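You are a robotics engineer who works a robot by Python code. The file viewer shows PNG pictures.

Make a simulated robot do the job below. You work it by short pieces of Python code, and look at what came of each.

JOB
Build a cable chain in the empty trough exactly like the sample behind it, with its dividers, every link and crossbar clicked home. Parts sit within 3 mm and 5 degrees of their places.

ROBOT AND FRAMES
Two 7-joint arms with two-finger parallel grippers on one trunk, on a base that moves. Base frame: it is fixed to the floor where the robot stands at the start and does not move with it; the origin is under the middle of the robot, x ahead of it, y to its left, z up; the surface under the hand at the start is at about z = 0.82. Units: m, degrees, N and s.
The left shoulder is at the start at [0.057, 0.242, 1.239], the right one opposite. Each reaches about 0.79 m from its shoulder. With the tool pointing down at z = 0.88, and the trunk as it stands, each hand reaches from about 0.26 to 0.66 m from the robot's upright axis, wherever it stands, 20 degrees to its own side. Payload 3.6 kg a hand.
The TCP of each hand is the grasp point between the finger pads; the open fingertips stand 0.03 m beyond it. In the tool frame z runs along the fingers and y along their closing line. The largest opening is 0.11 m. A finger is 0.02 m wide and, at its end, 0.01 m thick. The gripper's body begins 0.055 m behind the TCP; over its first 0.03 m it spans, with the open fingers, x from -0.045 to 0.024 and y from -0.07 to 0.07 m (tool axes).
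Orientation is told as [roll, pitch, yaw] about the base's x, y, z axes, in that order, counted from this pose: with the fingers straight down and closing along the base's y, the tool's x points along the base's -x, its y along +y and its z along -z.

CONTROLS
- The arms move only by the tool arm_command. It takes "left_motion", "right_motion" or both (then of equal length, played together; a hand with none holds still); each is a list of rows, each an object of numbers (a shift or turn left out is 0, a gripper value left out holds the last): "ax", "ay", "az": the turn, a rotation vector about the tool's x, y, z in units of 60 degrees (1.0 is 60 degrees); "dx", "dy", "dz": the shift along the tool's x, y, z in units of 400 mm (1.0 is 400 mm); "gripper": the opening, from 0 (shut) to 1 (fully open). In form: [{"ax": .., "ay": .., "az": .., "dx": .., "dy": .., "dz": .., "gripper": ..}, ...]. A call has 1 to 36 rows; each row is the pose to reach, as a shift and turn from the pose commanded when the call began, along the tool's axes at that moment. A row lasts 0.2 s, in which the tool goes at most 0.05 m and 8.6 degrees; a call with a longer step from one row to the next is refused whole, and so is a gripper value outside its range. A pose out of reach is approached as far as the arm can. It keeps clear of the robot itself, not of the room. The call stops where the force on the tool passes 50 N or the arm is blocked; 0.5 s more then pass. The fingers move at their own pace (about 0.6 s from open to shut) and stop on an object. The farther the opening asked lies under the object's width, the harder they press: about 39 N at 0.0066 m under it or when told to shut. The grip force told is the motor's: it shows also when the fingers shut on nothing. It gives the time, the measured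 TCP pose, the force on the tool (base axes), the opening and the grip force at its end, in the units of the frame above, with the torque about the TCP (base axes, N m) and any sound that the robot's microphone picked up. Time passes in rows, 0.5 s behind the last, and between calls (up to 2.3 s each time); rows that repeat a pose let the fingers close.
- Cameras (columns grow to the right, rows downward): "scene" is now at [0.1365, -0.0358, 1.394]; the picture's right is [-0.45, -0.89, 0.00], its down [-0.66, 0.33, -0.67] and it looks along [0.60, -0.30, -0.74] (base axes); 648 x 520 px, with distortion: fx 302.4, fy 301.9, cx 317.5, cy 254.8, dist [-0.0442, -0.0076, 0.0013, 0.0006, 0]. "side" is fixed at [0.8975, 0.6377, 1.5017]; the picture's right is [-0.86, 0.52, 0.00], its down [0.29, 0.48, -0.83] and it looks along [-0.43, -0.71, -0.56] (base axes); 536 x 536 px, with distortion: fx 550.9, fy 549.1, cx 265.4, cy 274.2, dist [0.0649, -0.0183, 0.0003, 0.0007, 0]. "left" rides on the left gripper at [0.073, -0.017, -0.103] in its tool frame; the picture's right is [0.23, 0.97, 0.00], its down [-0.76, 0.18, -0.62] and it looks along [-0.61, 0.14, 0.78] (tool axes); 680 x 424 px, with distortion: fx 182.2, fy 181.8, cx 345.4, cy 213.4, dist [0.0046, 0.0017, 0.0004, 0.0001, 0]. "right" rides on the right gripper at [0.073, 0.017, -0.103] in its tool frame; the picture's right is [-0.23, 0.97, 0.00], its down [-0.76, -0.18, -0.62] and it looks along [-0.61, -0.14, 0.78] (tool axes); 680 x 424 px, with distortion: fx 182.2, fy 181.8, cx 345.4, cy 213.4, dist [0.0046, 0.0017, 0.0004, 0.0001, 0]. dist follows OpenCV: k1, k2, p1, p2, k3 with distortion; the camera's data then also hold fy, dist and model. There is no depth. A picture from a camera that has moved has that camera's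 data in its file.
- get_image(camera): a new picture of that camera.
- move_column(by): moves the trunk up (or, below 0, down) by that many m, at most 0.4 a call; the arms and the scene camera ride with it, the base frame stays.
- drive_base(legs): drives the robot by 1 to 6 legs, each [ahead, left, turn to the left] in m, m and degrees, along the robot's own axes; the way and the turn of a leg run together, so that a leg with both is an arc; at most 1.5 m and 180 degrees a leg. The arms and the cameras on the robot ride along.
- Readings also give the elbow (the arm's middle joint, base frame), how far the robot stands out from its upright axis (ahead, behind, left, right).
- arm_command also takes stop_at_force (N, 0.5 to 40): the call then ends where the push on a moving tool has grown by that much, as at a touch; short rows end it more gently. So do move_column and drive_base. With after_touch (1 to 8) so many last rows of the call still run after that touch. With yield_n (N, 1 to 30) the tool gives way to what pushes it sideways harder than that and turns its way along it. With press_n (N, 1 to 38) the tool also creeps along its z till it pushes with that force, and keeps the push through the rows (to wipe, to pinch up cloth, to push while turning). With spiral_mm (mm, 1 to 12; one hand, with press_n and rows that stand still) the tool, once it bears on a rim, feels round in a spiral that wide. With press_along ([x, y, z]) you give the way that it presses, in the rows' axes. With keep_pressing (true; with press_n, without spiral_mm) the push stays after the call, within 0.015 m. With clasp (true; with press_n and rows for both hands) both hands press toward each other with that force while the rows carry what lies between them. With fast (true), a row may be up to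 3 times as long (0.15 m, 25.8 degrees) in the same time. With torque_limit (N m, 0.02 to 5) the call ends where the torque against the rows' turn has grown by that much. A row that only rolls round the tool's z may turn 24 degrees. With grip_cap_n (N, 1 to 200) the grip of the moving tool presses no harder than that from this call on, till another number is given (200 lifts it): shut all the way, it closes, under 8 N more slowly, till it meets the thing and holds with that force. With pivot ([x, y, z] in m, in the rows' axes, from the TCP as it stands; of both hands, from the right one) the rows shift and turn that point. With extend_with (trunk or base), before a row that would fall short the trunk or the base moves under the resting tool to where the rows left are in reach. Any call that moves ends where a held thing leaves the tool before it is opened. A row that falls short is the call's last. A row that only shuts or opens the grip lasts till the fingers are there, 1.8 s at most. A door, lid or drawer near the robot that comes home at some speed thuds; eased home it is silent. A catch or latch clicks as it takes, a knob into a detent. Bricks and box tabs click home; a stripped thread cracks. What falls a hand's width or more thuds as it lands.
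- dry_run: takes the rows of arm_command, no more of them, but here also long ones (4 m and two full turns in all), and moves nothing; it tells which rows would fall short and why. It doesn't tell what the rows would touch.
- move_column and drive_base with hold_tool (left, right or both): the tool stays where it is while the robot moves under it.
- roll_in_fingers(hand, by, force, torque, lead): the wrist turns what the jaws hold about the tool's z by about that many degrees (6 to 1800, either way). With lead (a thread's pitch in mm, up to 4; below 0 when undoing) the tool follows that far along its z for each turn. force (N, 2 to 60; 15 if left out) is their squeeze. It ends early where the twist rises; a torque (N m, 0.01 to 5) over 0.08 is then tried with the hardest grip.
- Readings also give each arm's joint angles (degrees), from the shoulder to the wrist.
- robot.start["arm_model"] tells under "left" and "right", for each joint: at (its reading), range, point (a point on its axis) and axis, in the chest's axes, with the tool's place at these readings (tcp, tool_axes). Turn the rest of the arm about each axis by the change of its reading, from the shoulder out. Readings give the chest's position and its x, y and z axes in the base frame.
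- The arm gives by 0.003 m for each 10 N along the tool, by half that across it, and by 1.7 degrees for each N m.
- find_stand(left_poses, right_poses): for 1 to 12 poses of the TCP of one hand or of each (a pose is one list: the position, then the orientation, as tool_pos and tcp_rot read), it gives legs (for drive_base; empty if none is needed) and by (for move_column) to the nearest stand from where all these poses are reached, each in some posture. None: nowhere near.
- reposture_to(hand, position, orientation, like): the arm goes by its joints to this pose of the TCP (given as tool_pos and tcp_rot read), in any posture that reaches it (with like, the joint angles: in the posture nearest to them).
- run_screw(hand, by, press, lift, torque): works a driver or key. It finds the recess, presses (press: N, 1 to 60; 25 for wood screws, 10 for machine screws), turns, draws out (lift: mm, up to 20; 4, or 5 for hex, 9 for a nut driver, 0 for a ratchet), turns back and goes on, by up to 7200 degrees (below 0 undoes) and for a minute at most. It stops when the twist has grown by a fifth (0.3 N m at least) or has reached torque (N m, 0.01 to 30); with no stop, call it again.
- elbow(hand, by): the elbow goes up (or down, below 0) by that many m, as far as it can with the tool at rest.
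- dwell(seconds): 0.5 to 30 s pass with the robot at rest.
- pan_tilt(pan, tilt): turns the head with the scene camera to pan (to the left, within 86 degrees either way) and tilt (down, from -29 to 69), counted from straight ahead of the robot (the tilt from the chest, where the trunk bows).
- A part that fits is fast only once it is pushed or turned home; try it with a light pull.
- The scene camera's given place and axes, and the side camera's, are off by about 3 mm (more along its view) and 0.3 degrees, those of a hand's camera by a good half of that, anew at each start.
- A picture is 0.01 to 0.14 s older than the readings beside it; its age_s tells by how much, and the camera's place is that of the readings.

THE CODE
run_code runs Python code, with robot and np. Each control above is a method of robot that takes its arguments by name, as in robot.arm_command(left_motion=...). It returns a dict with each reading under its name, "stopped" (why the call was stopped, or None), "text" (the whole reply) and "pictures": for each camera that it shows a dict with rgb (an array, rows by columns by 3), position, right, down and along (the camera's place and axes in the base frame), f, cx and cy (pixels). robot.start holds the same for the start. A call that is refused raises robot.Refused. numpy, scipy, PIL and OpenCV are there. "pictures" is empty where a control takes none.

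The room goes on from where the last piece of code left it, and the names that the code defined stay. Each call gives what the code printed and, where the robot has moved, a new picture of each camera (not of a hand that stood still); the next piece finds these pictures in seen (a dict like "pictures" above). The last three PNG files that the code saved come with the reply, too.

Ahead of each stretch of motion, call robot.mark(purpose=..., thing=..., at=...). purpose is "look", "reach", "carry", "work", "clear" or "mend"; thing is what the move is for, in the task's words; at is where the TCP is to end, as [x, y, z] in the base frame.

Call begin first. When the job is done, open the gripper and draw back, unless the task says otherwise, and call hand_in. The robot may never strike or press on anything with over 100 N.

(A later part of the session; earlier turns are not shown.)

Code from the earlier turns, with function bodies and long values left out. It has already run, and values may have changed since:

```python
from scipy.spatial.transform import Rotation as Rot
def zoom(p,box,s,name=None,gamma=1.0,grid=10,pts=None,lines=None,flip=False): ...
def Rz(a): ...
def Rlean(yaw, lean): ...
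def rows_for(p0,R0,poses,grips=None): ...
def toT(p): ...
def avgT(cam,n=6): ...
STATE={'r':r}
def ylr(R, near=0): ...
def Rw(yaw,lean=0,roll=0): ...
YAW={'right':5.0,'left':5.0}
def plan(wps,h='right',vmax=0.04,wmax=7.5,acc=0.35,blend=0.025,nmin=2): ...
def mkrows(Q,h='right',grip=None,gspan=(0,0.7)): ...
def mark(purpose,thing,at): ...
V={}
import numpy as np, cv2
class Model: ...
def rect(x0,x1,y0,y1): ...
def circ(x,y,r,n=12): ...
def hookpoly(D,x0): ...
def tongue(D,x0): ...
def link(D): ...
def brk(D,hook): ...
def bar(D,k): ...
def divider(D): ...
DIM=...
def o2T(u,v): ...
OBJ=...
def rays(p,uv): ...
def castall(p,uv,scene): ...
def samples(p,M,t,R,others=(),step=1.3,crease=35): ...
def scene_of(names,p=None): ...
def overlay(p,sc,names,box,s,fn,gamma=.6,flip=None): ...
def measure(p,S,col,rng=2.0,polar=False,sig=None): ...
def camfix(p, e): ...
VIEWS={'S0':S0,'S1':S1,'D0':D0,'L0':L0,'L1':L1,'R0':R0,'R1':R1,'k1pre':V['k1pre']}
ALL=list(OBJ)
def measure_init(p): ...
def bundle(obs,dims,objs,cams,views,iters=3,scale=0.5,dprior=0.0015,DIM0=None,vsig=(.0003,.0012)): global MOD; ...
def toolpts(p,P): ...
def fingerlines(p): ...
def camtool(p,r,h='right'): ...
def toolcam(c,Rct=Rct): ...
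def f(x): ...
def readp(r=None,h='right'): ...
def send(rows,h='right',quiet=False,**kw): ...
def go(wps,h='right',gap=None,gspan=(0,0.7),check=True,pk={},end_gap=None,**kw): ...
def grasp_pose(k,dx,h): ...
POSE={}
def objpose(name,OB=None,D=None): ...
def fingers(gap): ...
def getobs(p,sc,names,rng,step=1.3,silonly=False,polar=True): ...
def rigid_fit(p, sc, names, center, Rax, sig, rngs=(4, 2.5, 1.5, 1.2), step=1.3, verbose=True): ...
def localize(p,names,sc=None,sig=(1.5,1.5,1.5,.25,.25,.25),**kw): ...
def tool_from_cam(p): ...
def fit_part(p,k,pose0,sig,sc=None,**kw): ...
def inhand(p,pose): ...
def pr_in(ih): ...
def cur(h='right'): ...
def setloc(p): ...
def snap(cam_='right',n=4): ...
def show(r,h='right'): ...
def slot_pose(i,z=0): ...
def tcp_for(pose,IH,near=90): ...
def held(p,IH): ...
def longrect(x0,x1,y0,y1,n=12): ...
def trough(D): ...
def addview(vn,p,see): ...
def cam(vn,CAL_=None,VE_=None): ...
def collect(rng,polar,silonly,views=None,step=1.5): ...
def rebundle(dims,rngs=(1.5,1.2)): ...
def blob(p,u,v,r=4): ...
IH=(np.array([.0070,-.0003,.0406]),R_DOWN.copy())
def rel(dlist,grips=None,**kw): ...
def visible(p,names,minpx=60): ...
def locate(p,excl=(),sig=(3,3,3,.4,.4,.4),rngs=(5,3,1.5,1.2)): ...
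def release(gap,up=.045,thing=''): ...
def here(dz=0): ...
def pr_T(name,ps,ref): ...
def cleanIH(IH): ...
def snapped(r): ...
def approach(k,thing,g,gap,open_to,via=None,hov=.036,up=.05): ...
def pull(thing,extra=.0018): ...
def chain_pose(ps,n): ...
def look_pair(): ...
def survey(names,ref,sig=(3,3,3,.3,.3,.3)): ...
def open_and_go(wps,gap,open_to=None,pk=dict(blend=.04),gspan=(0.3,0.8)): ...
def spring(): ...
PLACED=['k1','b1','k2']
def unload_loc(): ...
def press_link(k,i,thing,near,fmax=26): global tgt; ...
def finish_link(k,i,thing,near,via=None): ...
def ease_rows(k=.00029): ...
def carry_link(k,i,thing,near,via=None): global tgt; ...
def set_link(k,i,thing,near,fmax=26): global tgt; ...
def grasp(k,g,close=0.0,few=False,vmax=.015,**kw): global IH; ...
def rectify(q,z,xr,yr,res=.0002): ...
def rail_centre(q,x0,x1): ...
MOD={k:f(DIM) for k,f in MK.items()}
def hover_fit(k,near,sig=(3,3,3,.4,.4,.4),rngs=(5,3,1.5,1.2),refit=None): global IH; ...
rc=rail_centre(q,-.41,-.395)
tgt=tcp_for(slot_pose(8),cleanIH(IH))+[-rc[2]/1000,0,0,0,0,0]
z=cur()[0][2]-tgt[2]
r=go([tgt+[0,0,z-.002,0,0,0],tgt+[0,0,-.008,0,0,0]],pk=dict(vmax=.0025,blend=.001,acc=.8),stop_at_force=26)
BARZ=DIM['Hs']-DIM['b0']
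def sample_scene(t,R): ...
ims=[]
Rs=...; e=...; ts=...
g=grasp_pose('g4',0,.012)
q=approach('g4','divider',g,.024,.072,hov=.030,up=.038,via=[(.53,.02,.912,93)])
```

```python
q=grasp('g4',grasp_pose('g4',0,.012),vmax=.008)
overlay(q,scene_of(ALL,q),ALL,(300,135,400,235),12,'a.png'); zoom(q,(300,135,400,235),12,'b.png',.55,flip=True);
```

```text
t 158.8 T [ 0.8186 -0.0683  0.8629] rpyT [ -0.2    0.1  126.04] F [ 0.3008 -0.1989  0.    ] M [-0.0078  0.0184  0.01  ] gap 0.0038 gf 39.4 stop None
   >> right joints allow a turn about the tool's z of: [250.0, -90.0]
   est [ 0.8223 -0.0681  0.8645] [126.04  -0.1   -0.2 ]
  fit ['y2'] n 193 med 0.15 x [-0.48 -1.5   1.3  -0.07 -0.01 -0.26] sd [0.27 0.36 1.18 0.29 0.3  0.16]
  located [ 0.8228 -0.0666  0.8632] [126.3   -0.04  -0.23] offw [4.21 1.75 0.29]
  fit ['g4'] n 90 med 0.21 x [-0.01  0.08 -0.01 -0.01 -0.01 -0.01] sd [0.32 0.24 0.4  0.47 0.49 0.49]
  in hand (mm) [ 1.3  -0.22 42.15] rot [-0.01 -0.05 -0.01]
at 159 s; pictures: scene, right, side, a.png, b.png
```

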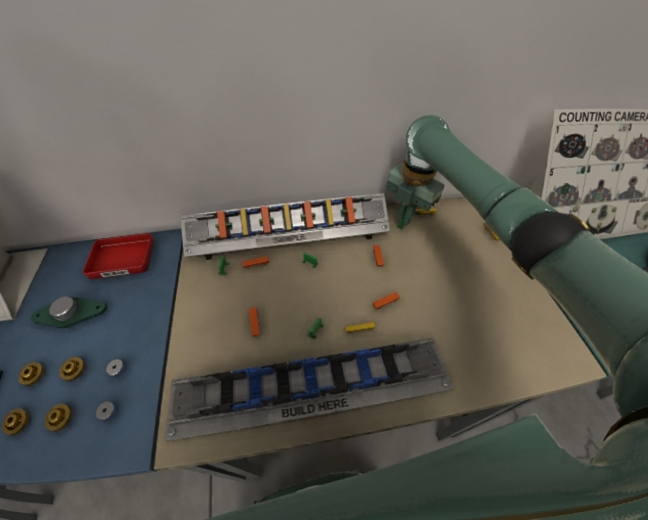

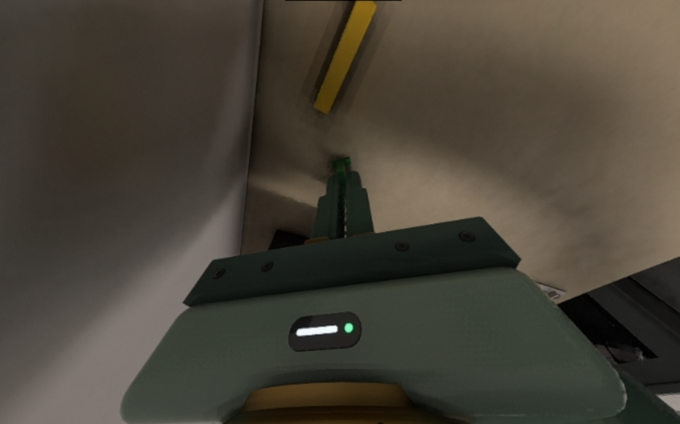

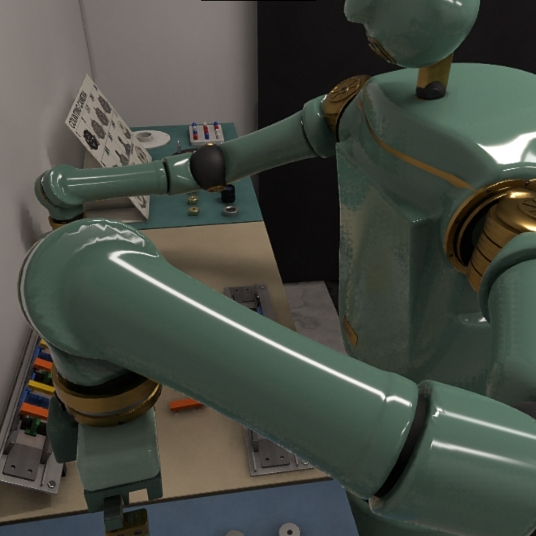

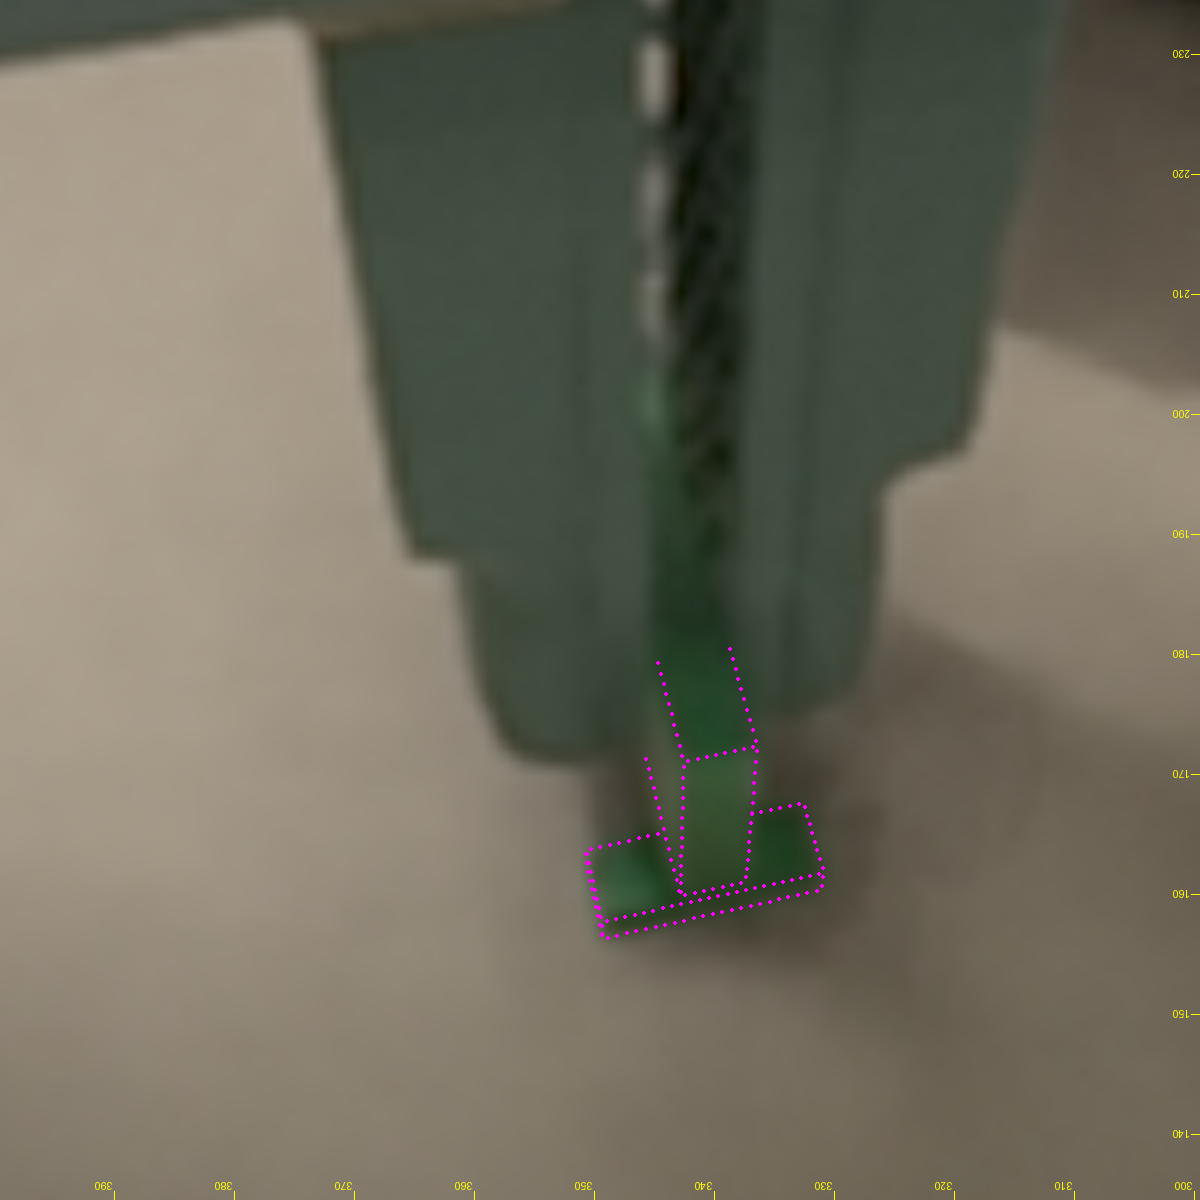

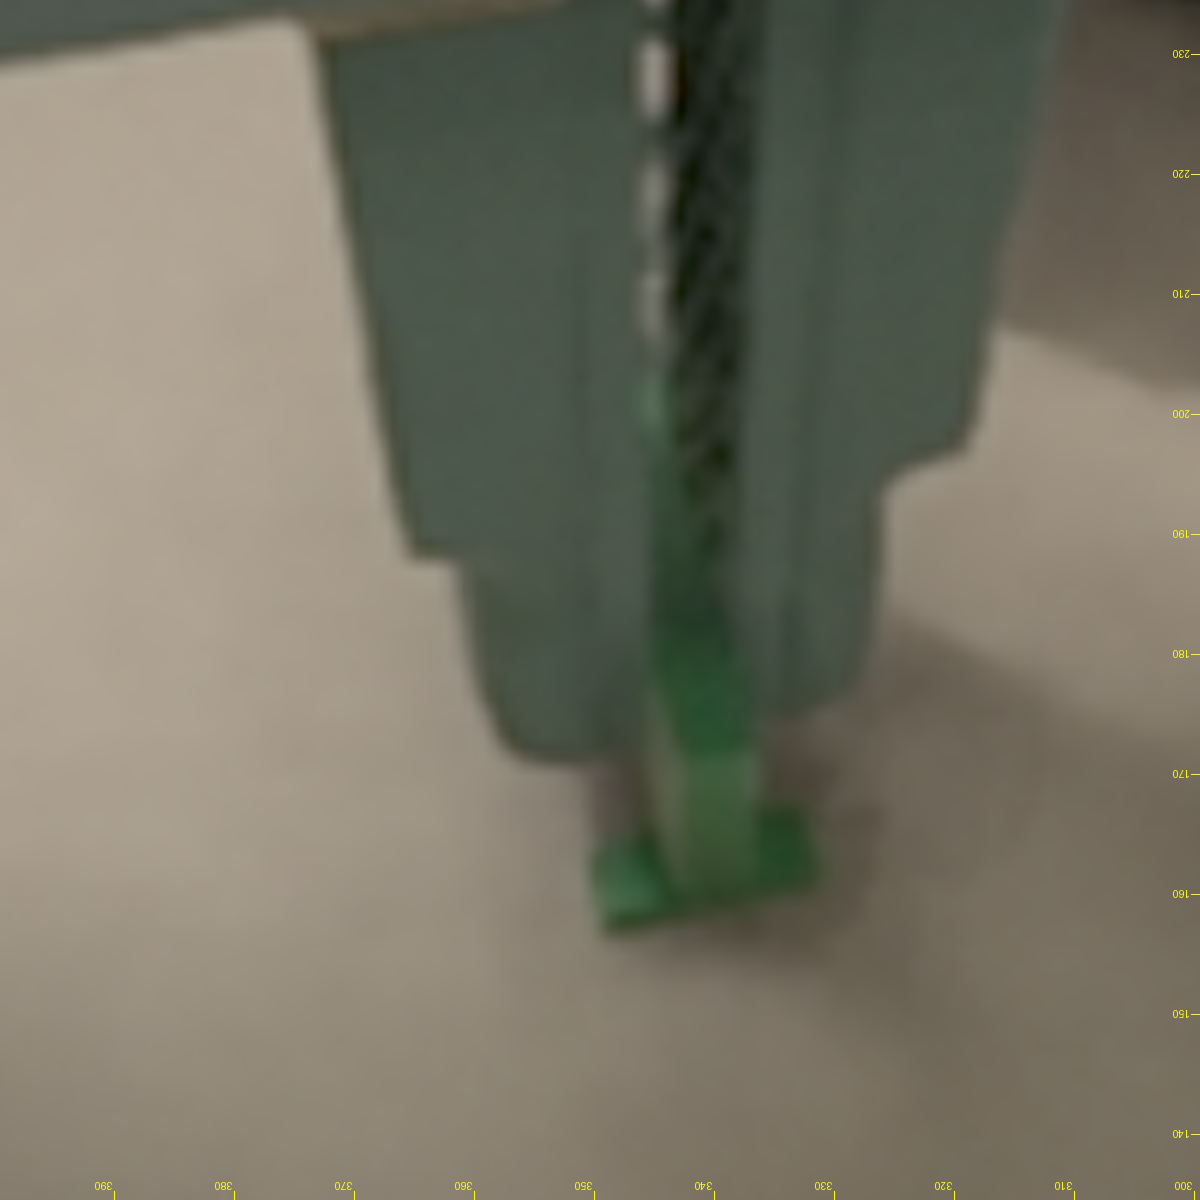

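```python
def div_hover(k,i,link):
    q=hover_fit(k,[link],sig=(4,4,4,.4,.4,.4),rngs=(6,4,2.5,1.5,1.2),refit=False); pr_T(k,POSE[k],slot_pose(i)); return q
def carry_div(k,i,link,via=None):
    global tgt
    assert .0025<STATE['r']['right_finger_gap']<.006
    tgt=tcp_for(slot_pose(i),cleanIH(IH)); mark('carry','divider',tgt)
    go([here(.048)]+(via or [])+[tgt+[0,0,.048,0,0,0],tgt+[0,0,.011,0,0,0]],pk=dict(blend=.022))
    return div_hover(k,i,link)
q=carry_div('g4',7,'k4',via=[(.76,-.055,.918,115)])
overlay(q,scene_of(ALL,q),['g4','k4'],(285,120,400,225),11,'a.png'); zoom(q,(285,120,400,225),11,'b.png',.5,flip=True);
```

```text
t 162.6 T [0.49   0.0754 0.8757] rpyT [ 0.    0.2  90.14] F [-0.1746 -0.6161 -1.3   ] M [0.   0.   0.02] gap 0.0037 gf 38.7 stop None
   >> right joints allow a turn about the tool's z of: [130.0, -220.0]
   est [0.4942 0.0771 0.876 ] [90.14 -0.2   0.  ]
  in hand (mm) [ 1.29 -0.15 42.14] rot [ 0.05 -0.06 -0.01]
  fit 7 n 1301 med 0.23 x [ 2.19  0.05 -2.43  0.28 -0.04  0.28] sd [0.06 0.15 0.18 0.15 0.06 0.03]
  near shift [ 0.01 -0.06  0.04]
  located [0.492  0.0771 0.8784] [89.86 -0.48  0.04] offw [2.02 1.68 2.74]
   g4 off (mm, own axes) [ 1.47  2.28 11.59] rot [ 0.02  0.43 -0.33]
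at 163 s; pictures: scene, right, side, a.png, b.png
```

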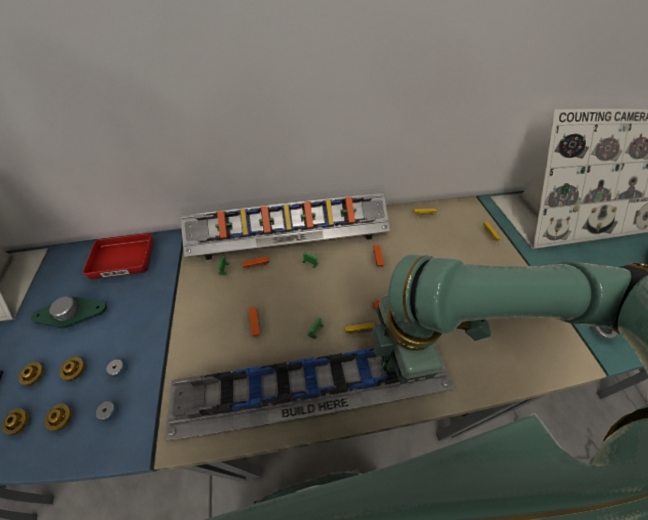

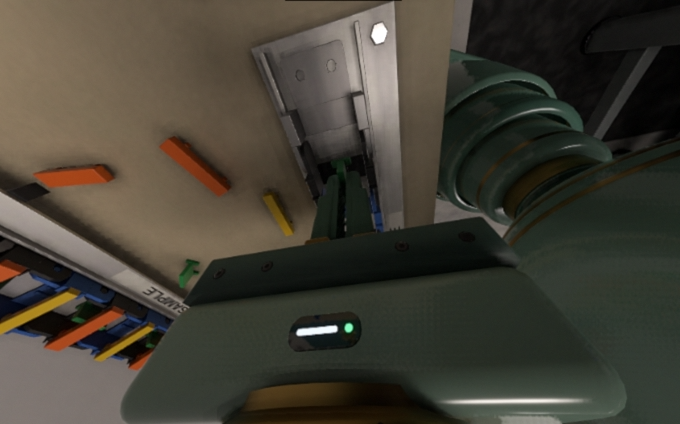

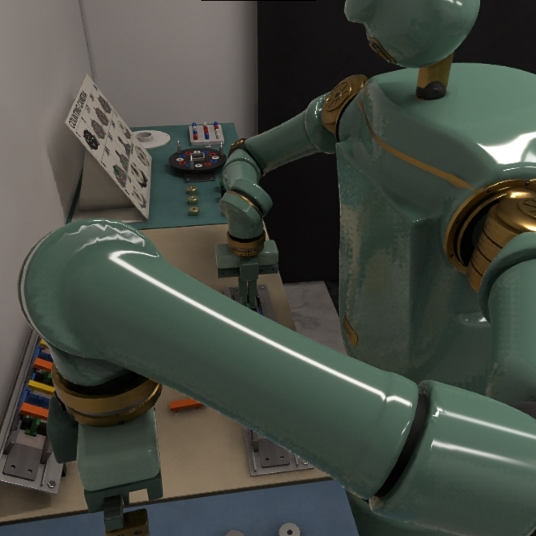

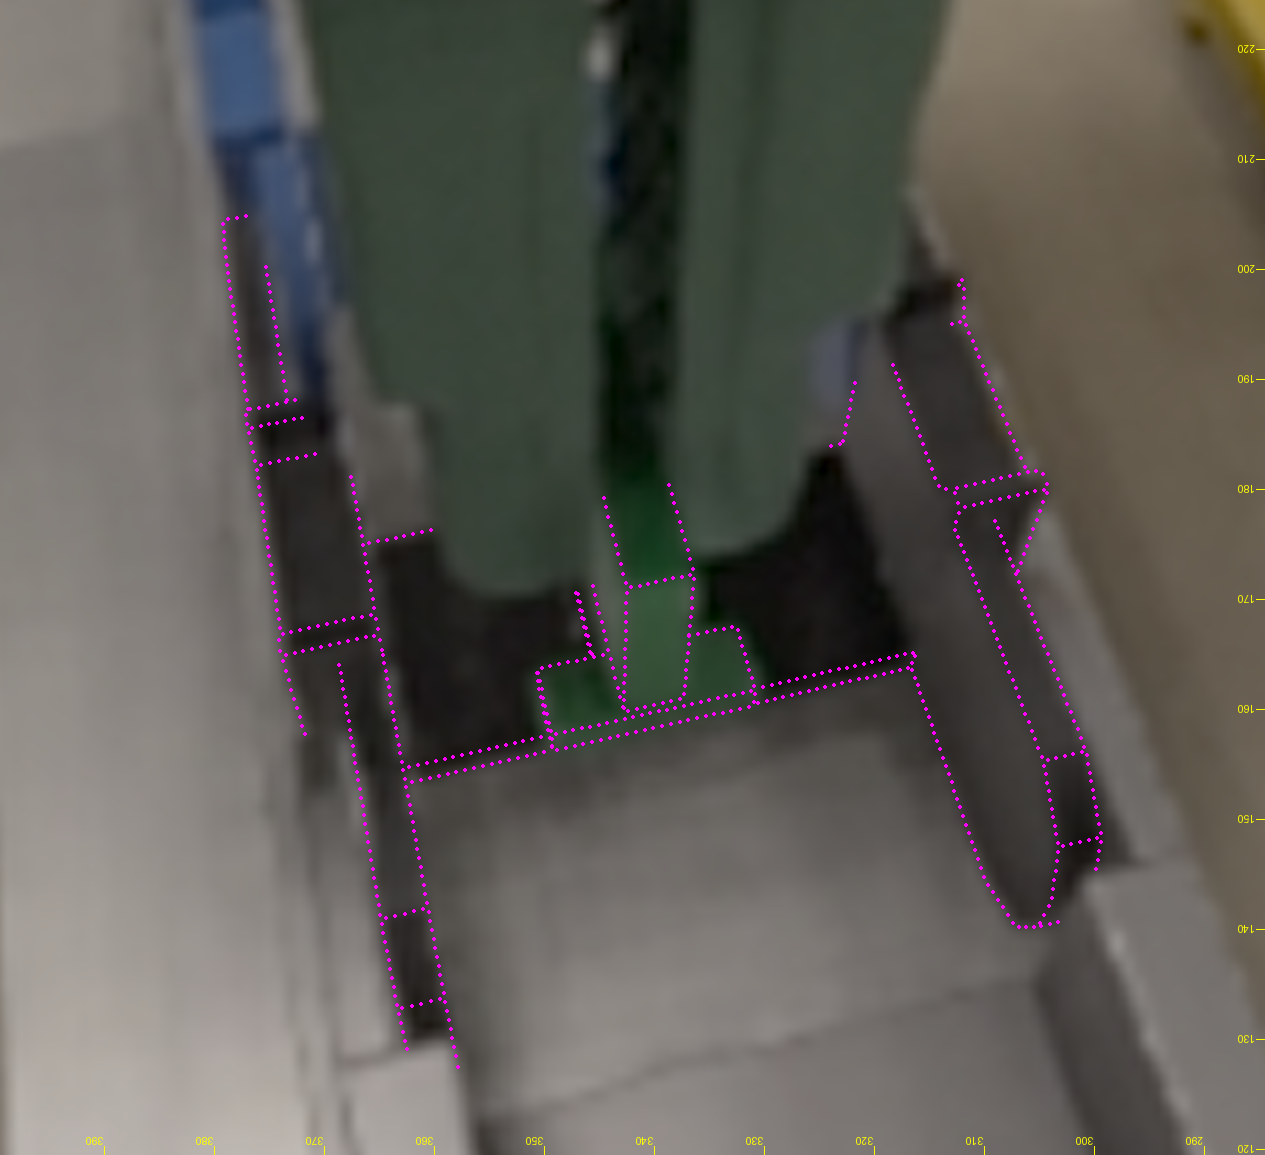

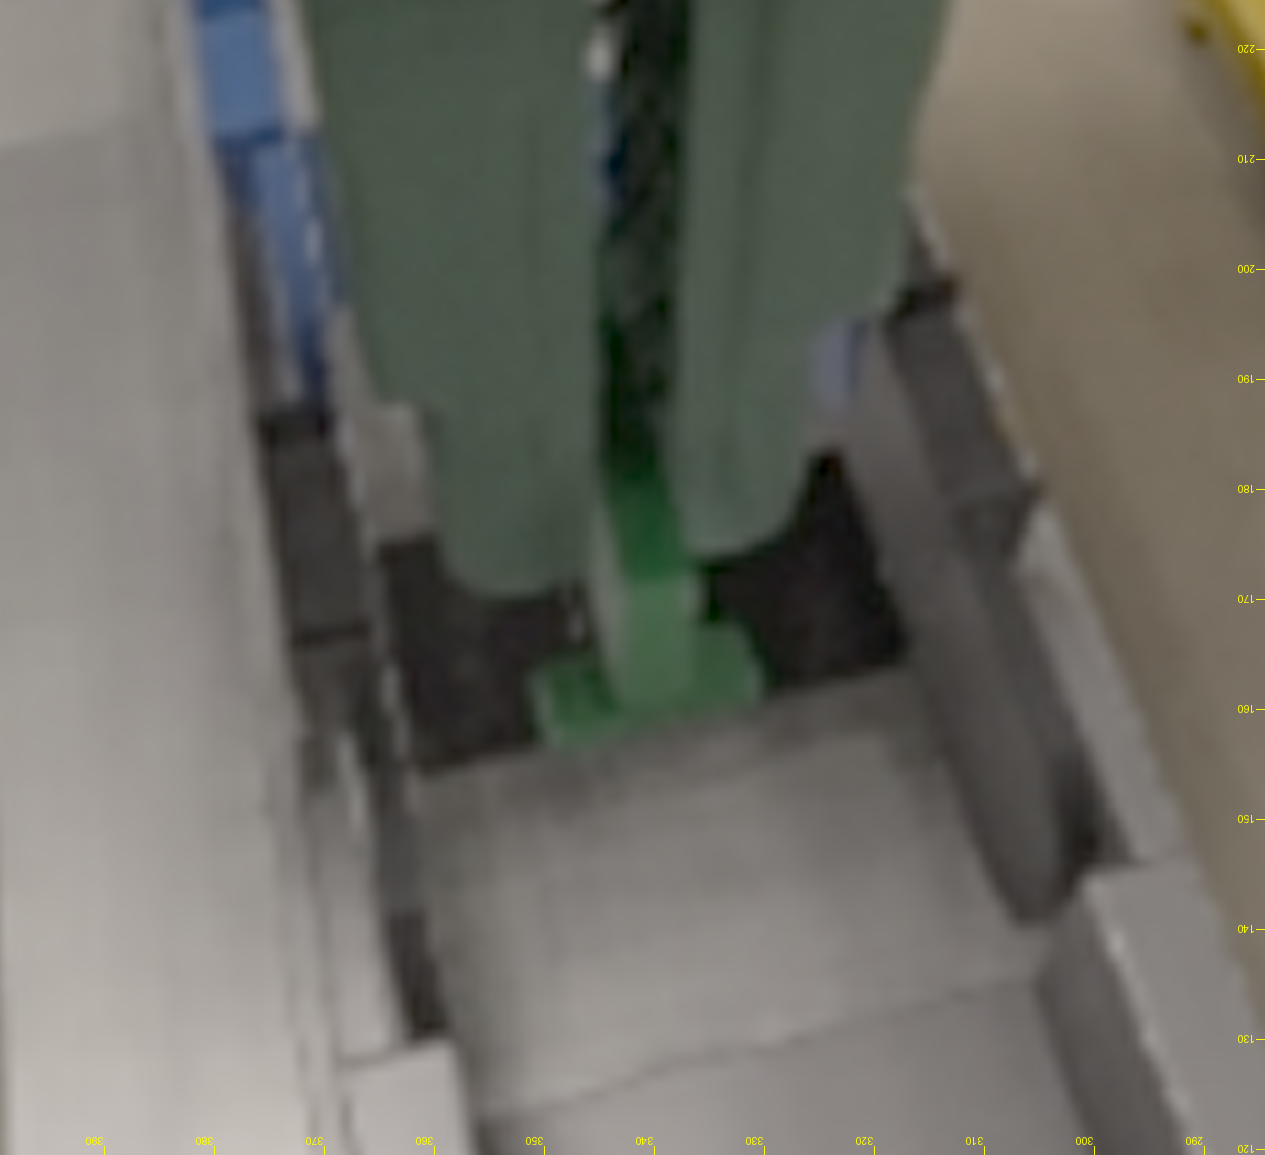

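```python
def err_of(k,ref): return ref[1].T@(POSE[k][0]-ref[0])
def set_div(k,i,link):
    global tgt
    tgt=tcp_for(slot_pose(i),cleanIH(IH)); mark('carry','divider',tgt)
    r=go([tgt+[0,0,.005,0,0,0]],pk=dict(vmax=.004,acc=.6),stop_at_force=4)
    q=div_hover(k,i,link); e=err_of(k,slot_pose(i))
    assert np.abs(e[:2]).max()<.002
    z=e[2]; r=go([tgt+[0,0,z-.0008,0,0,0],tgt+[0,0,-.003,0,0,0]],pk=dict(vmax=.0015,blend=.0005,acc=.8),stop_at_force=6)
    q=div_hover(k,i,link); return q
q=set_div('g4',7,'k4')
overlay(q,scene_of(ALL,q),['g4','k4'],(285,120,400,225),11,'a.png'); zoom(q,(285,120,400,225),11,'b.png',.5,flip=True);
```

```text
t 163.8 T [0.4914 0.0739 0.869 ] rpyT [-0.   -0.2  90.04] F [0.  0.  0.2] M [-0.05   -0.0102  0.01  ] gap 0.0037 gf 38.7 stop None
   >> right joints allow a turn about the tool's z of: [130.0, -210.0]
   est [0.4934 0.0756 0.8717] [90.04  0.2  -0.  ]
  in hand (mm) [ 1.28 -0.21 42.14] rot [ 0.03 -0.06  0.  ]
  fit 7 n 1410 med 0.22 x [-2.29  0.74  0.78  0.21 -0.04  0.13] sd [0.05 0.12 0.15 0.14 0.05 0.02]
  near shift [-0.01 -0.01  0.07]
  located [0.4957 0.0749 0.871 ] [89.91 -0.01  0.04] offw [4.3  0.92 2.01]
   g4 off (mm, own axes) [-0.4  -1.46  4.14] rot [ 0.03 -0.03 -0.28]
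t 165.3 T [0.4919 0.0734 0.8685] rpyT [-0.1  -0.3  90.64] F [ 1.1157 -0.0727  0.6   ] M [ 0.0024 -0.0315 -0.01  ] gap 0.0037 gf 39.0 stop stopped in row 5 (right hand): the force on the tool changed by as much as was asked; the commanded pose now lies on the row's line, as far along as the tool got
   >> right joints allow a turn about the tool's z of: [130.0, -210.0] | stopped in row 5 (right hand): the force on the tool changed by as much as was asked; the commanded pose now lies on the row's line, as far along as the tool got
   est [0.4962 0.0743 0.8705] [90.64  0.3  -0.1 ]
  in hand (mm) [ 1.29 -0.26 42.14] rot [ 0.03 -0.06  0.01]
  fit 7 n 1355 med 0.2 x [ 1.19 -1.01  0.22  0.31 -0.17  0.23] sd [0.05 0.12 0.15 0.14 0.05 0.02]
  near shift [-0.05  0.02  0.07]
  located [0.495  0.0753 0.8703] [90.41 -0.01  0.08] offw [3.08 1.94 1.84]
   g4 off (mm, own axes) [ 0.06 -0.69  3.47] rot [ 0.06 -0.04  0.22]
at 165 s; pictures: scene, right, side, a.png, b.png
```

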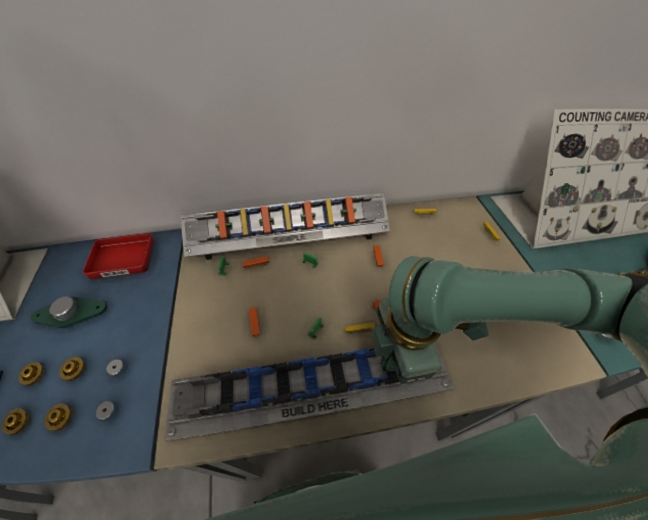

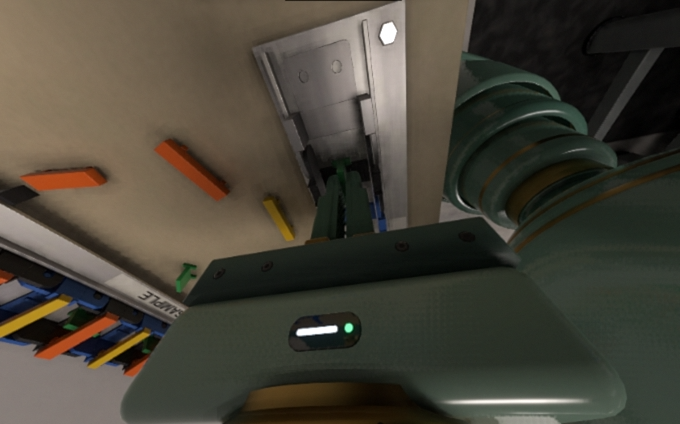

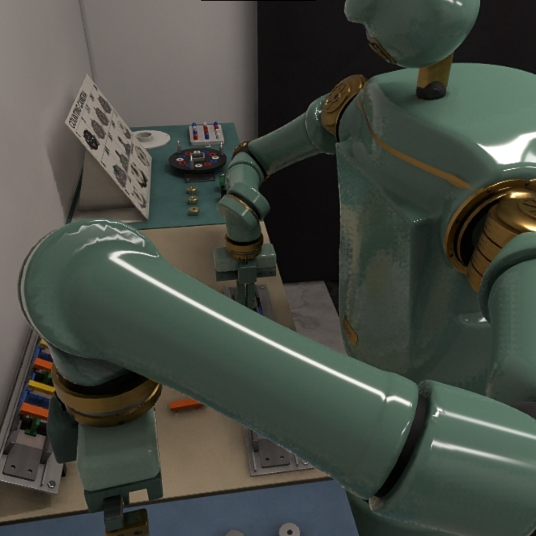

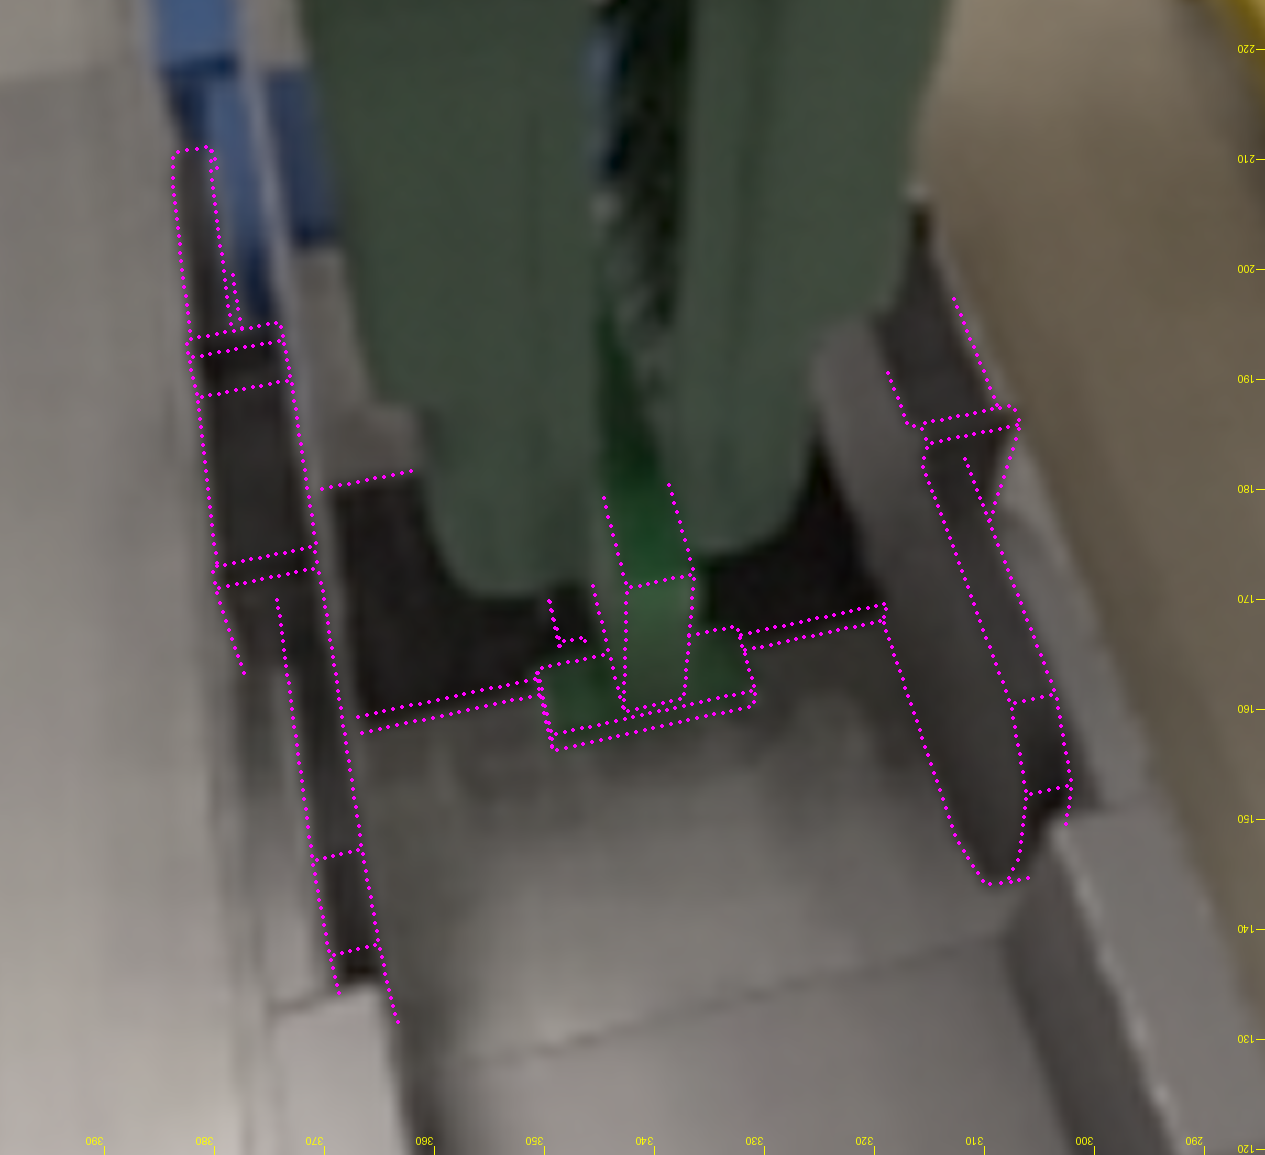

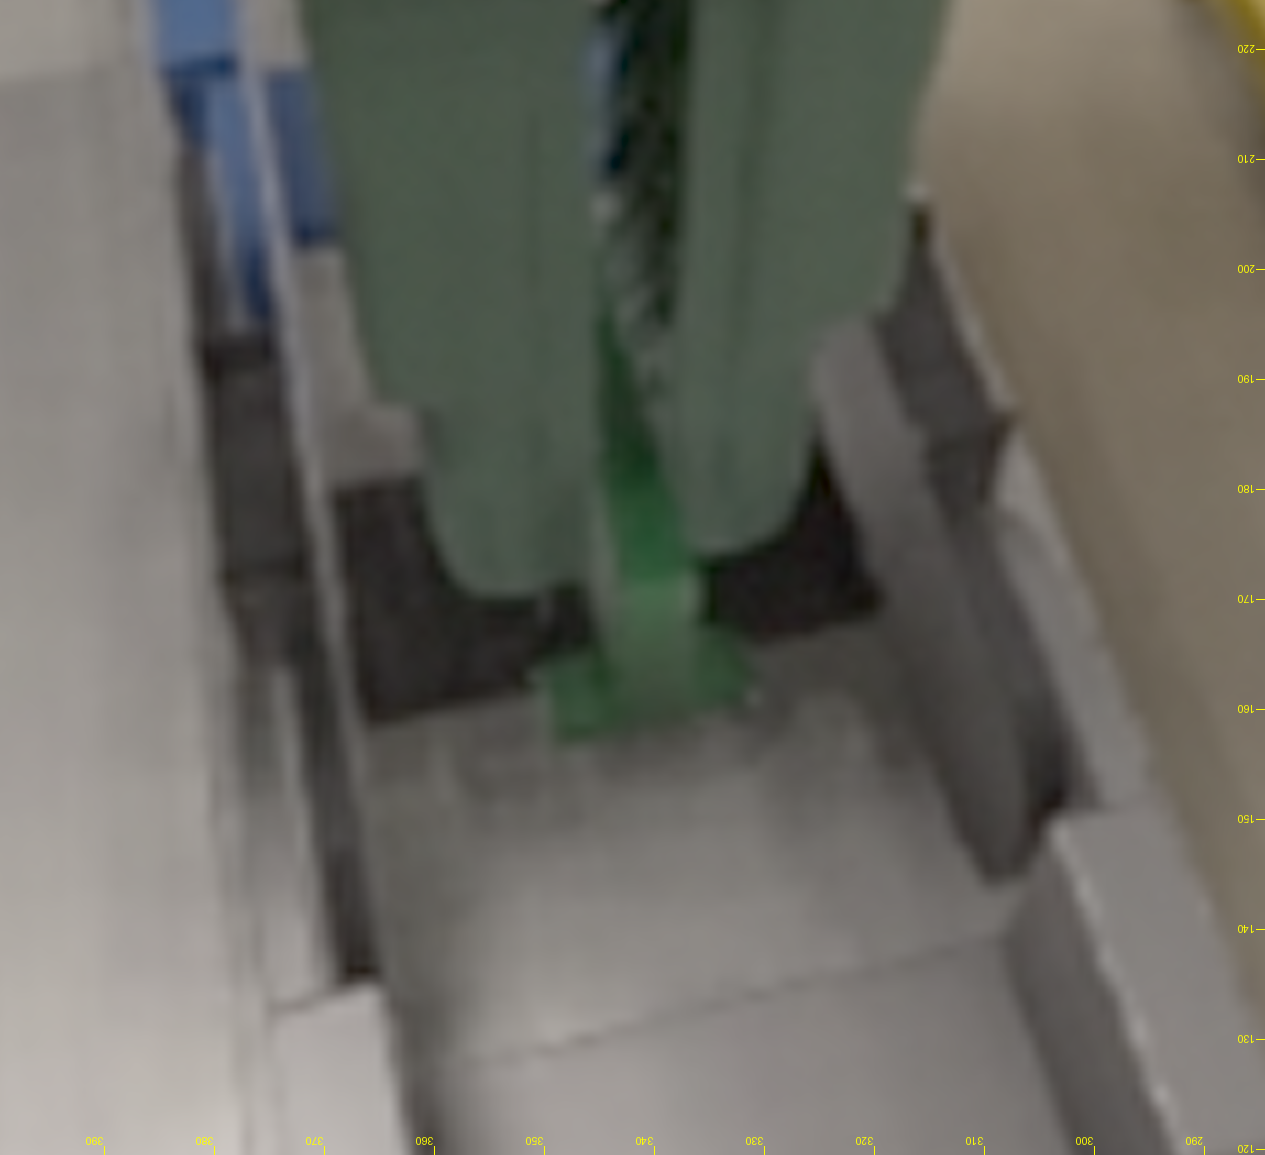

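```python
mark('work','divider',tgt)
r=rel([(-.0007,0,0)]*5,press_n=7)
print([l for l in r['text'].split('\n') if l.startswith('right') and 'joint' not in l])
q=div_hover('g4',7,'k4')
zoom(q,(285,120,400,225),9,'b.png',.5,flip=True);
```

```text
t 166.4 T [0.49   0.0734 0.8652] rpyT [-0.1  -0.2  90.64] F [-1.038  -0.1117  7.7   ] M [-0.1324  0.031   0.02  ] gap 0.0037 gf 38.8 stop None
   >> right joints allow a turn about the tool's z of: [130.0, -210.0]
   est [0.4931 0.0754 0.867 ] [90.64  0.2  -0.1 ]
['right_tool_pos: [0.4801, -0.1225, 0.8652]', 'right_tcp_rot: [-0.1, -0.2, 67.8]', 'right_contact_force: [-1.0, 0.3, 7.7]', 'right_mean force: [-0.36, -0.32, 3.53]', 'right_ft_torque: [-0.11, 0.08, 0.02]', 'right_finger_gap: 0.0037', 'right_finger_force: 38.8', 'right_elbow: [0.3195, -0.3623, 1.0208]']
  in hand (mm) [ 1.26 -0.35 42.14] rot [ 0.03 -0.06  0.03]
  fit 7 n 1362 med 0.26 x [-1.06  0.47 -0.33  0.35 -0.12  0.24] sd [0.05 0.11 0.16 0.14 0.05 0.02]
  near shift [-0.01  0.01  0.07]
  located [0.4941 0.0749 0.8674] [90.4  -0.15  0.03] offw [4.13 1.47 2.23]
   g4 off (mm, own axes) [-0.43  0.1   0.56] rot [0.01 0.11 0.21]
at 166 s; pictures: scene, side, b.png
```

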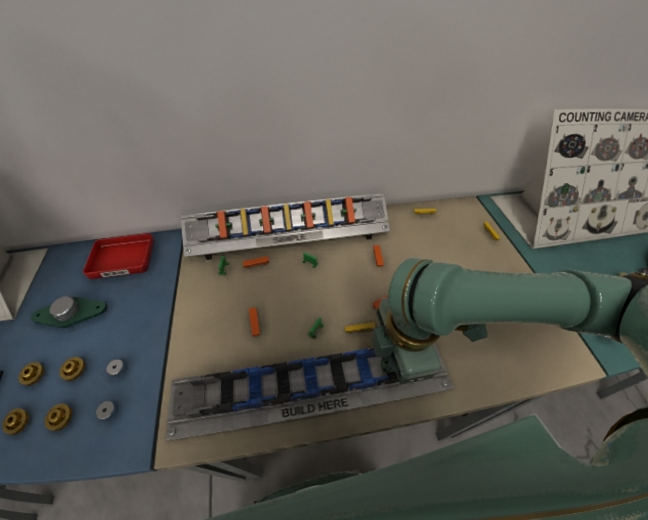

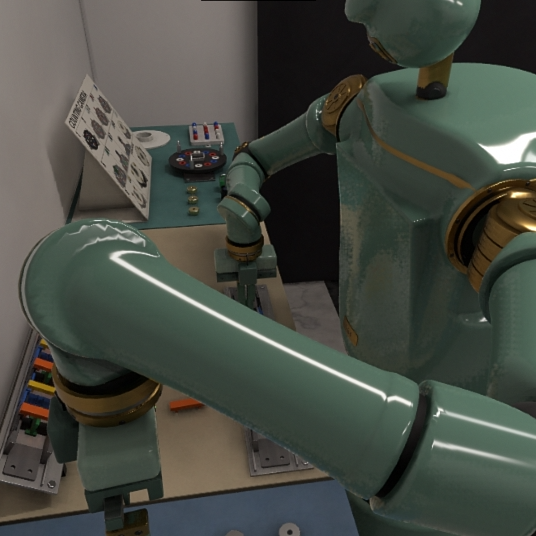

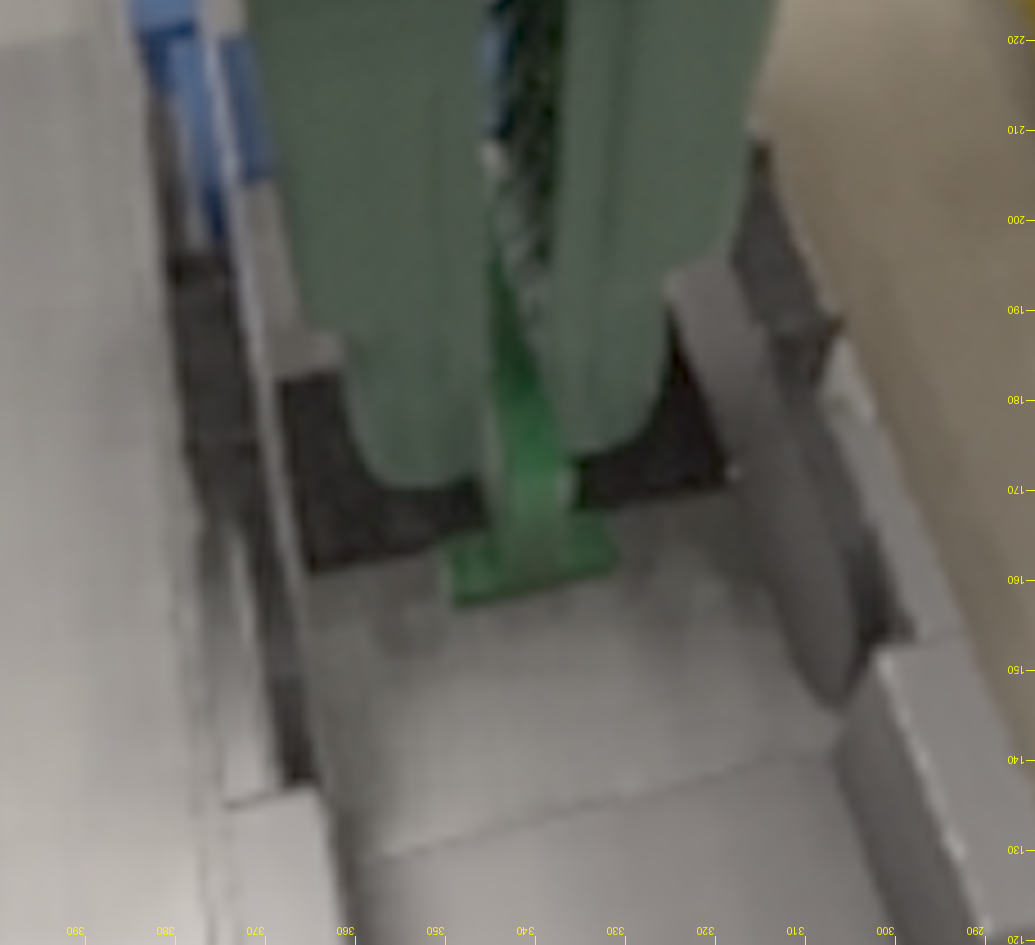

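```python
mark('work','divider',tgt)
r=rel([(0,0,-.002),(0,0,-.004),(0,0,-.0055)],stop_at_force=20)
q=div_hover('g4',7,'k4')
```

```text
t 167.2 T [0.49   0.0735 0.8652] rpyT [-0.2  -0.1  90.64] F [-0.6402 -1.5717 21.8   ] M [-0.1994  0.0354 -0.02  ] gap 0.0037 gf 40.0 stop None
   >> right joints allow a turn about the tool's z of: [130.0, -210.0]
   est [0.4941 0.075  0.8674] [90.64  0.1  -0.2 ]
  in hand (mm) [ 1.29 -0.28 42.14] rot [ 0.02 -0.06  0.02]
  fit 7 n 1385 med 0.24 x [ 0.01  0.03  0.08  0.3  -0.11  0.19] sd [0.05 0.11 0.15 0.14 0.05 0.02]
  near shift [-0.01  0.04  0.04]
  located [0.4941 0.075  0.8674] [90.44 -0.2  -0.09] offw [4.11 1.47 2.18]
   g4 off (mm, own axes) [-0.37  0.08  0.51] rot [-0.1   0.15  0.26]
at 167 s; pictures: scene, side
```

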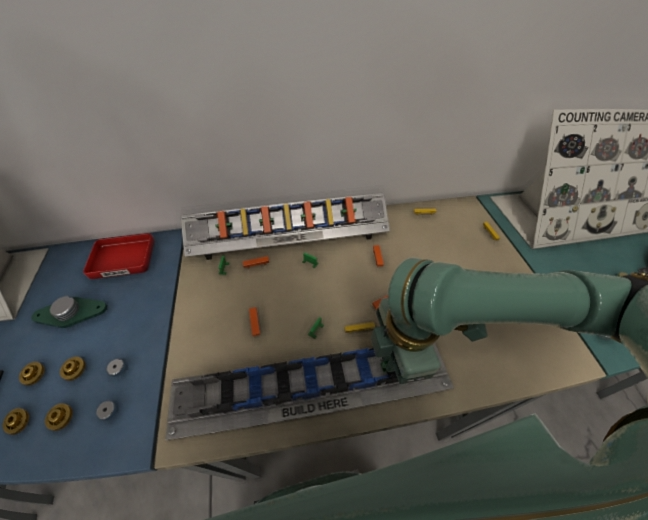

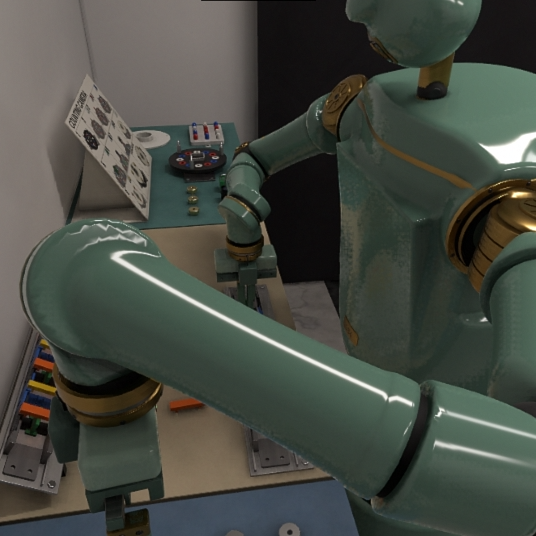

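```python
POSE['g4']=slot_pose(7)
def approach(k,thing,g,gap,open_to,via=None,hov=.036,up=.05,blend=.04,gspan=(.3,.8)):
    g=np.r_[g,np.zeros(6-len(g))]; mark('reach',thing,g); h=g+[0,0,hov,0,0,0]
    c=here(up); d=c[:2]-g[:2]; d*=.008/np.linalg.norm(d); pre=h.copy(); pre[:2]+=d; pre[2]=max(h[2]+.018,.912)
    open_and_go([c]+(via or [])+[pre,h],gap,open_to,pk=dict(blend=blend),gspan=gspan)
    p=snap(); q=locate(p,sig=(4,4,4,.4,.4,.4),rngs=(7,4,2.5,1.5,1.2))
    ps=fit_part(q,k,objpose(k),(1,1,.05,.02,.02,1.5),rngs=(2,1.2),verbose=False); pr_T(k,ps,objpose(k))
    OBJ[k][1:4]=[ps[0][0],ps[0][1],OBJ[k][3]+Rot.from_matrix(objpose(k)[1].T@ps[1]).as_euler('xyz',degrees=True)[2]]
    setloc(q); V[k+'pre']=q; print('  to go',np.round(g-np.r_[q['tcp'],ylr(q['Rt'],YAW['right'])],4)); return q
g=grasp_pose('g3',0,.0125); print(g)
q=approach('g3','divider',g,.024,.014,hov=.028,up=.045,blend=.02,gspan=(.4,.8))
overlay(q,scene_of(ALL,q),ALL,(200,0,620,260),3.5,'a.png');
s=snap('scene',8); overlay(s,scene_of(ALL),['g4'],(340,330,440,400),10,'c.png');
```

```text
[  0.5834   0.1891   0.8635 138.8271]
t 171.0 T [0.5803 0.186  0.8902] rpyT [ -0.5   -0.6  139.24] F [-0.1407  0.5918  1.6   ] M [-0.016  -0.0393  0.02  ] gap 0.0242 gf 0.2 stop None
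   >> right joints allow a turn about the tool's z of: [190.0, -180.0]
   est [0.5844 0.1875 0.8924] [139.24   0.6   -0.5 ]
  fit 14 n 3372 med 0.27 x [ 0.26 -0.01  0.04 -0.11 -0.05  0.23] sd [0.08 0.06 0.05 0.04 0.04 0.01]
   g3 off (mm, own axes) [-0.3  -0.18 -0.  ] rot [-0.   -0.   -0.04]
  located [0.5841 0.1875 0.8923] [139.01   0.71  -0.55] offw [3.85 1.49 2.13]
  to go [-0.0007  0.0016 -0.0288 -0.1817 -0.7139  0.5513]
at 171 s; pictures: scene, right, side, a.png, c.png
```

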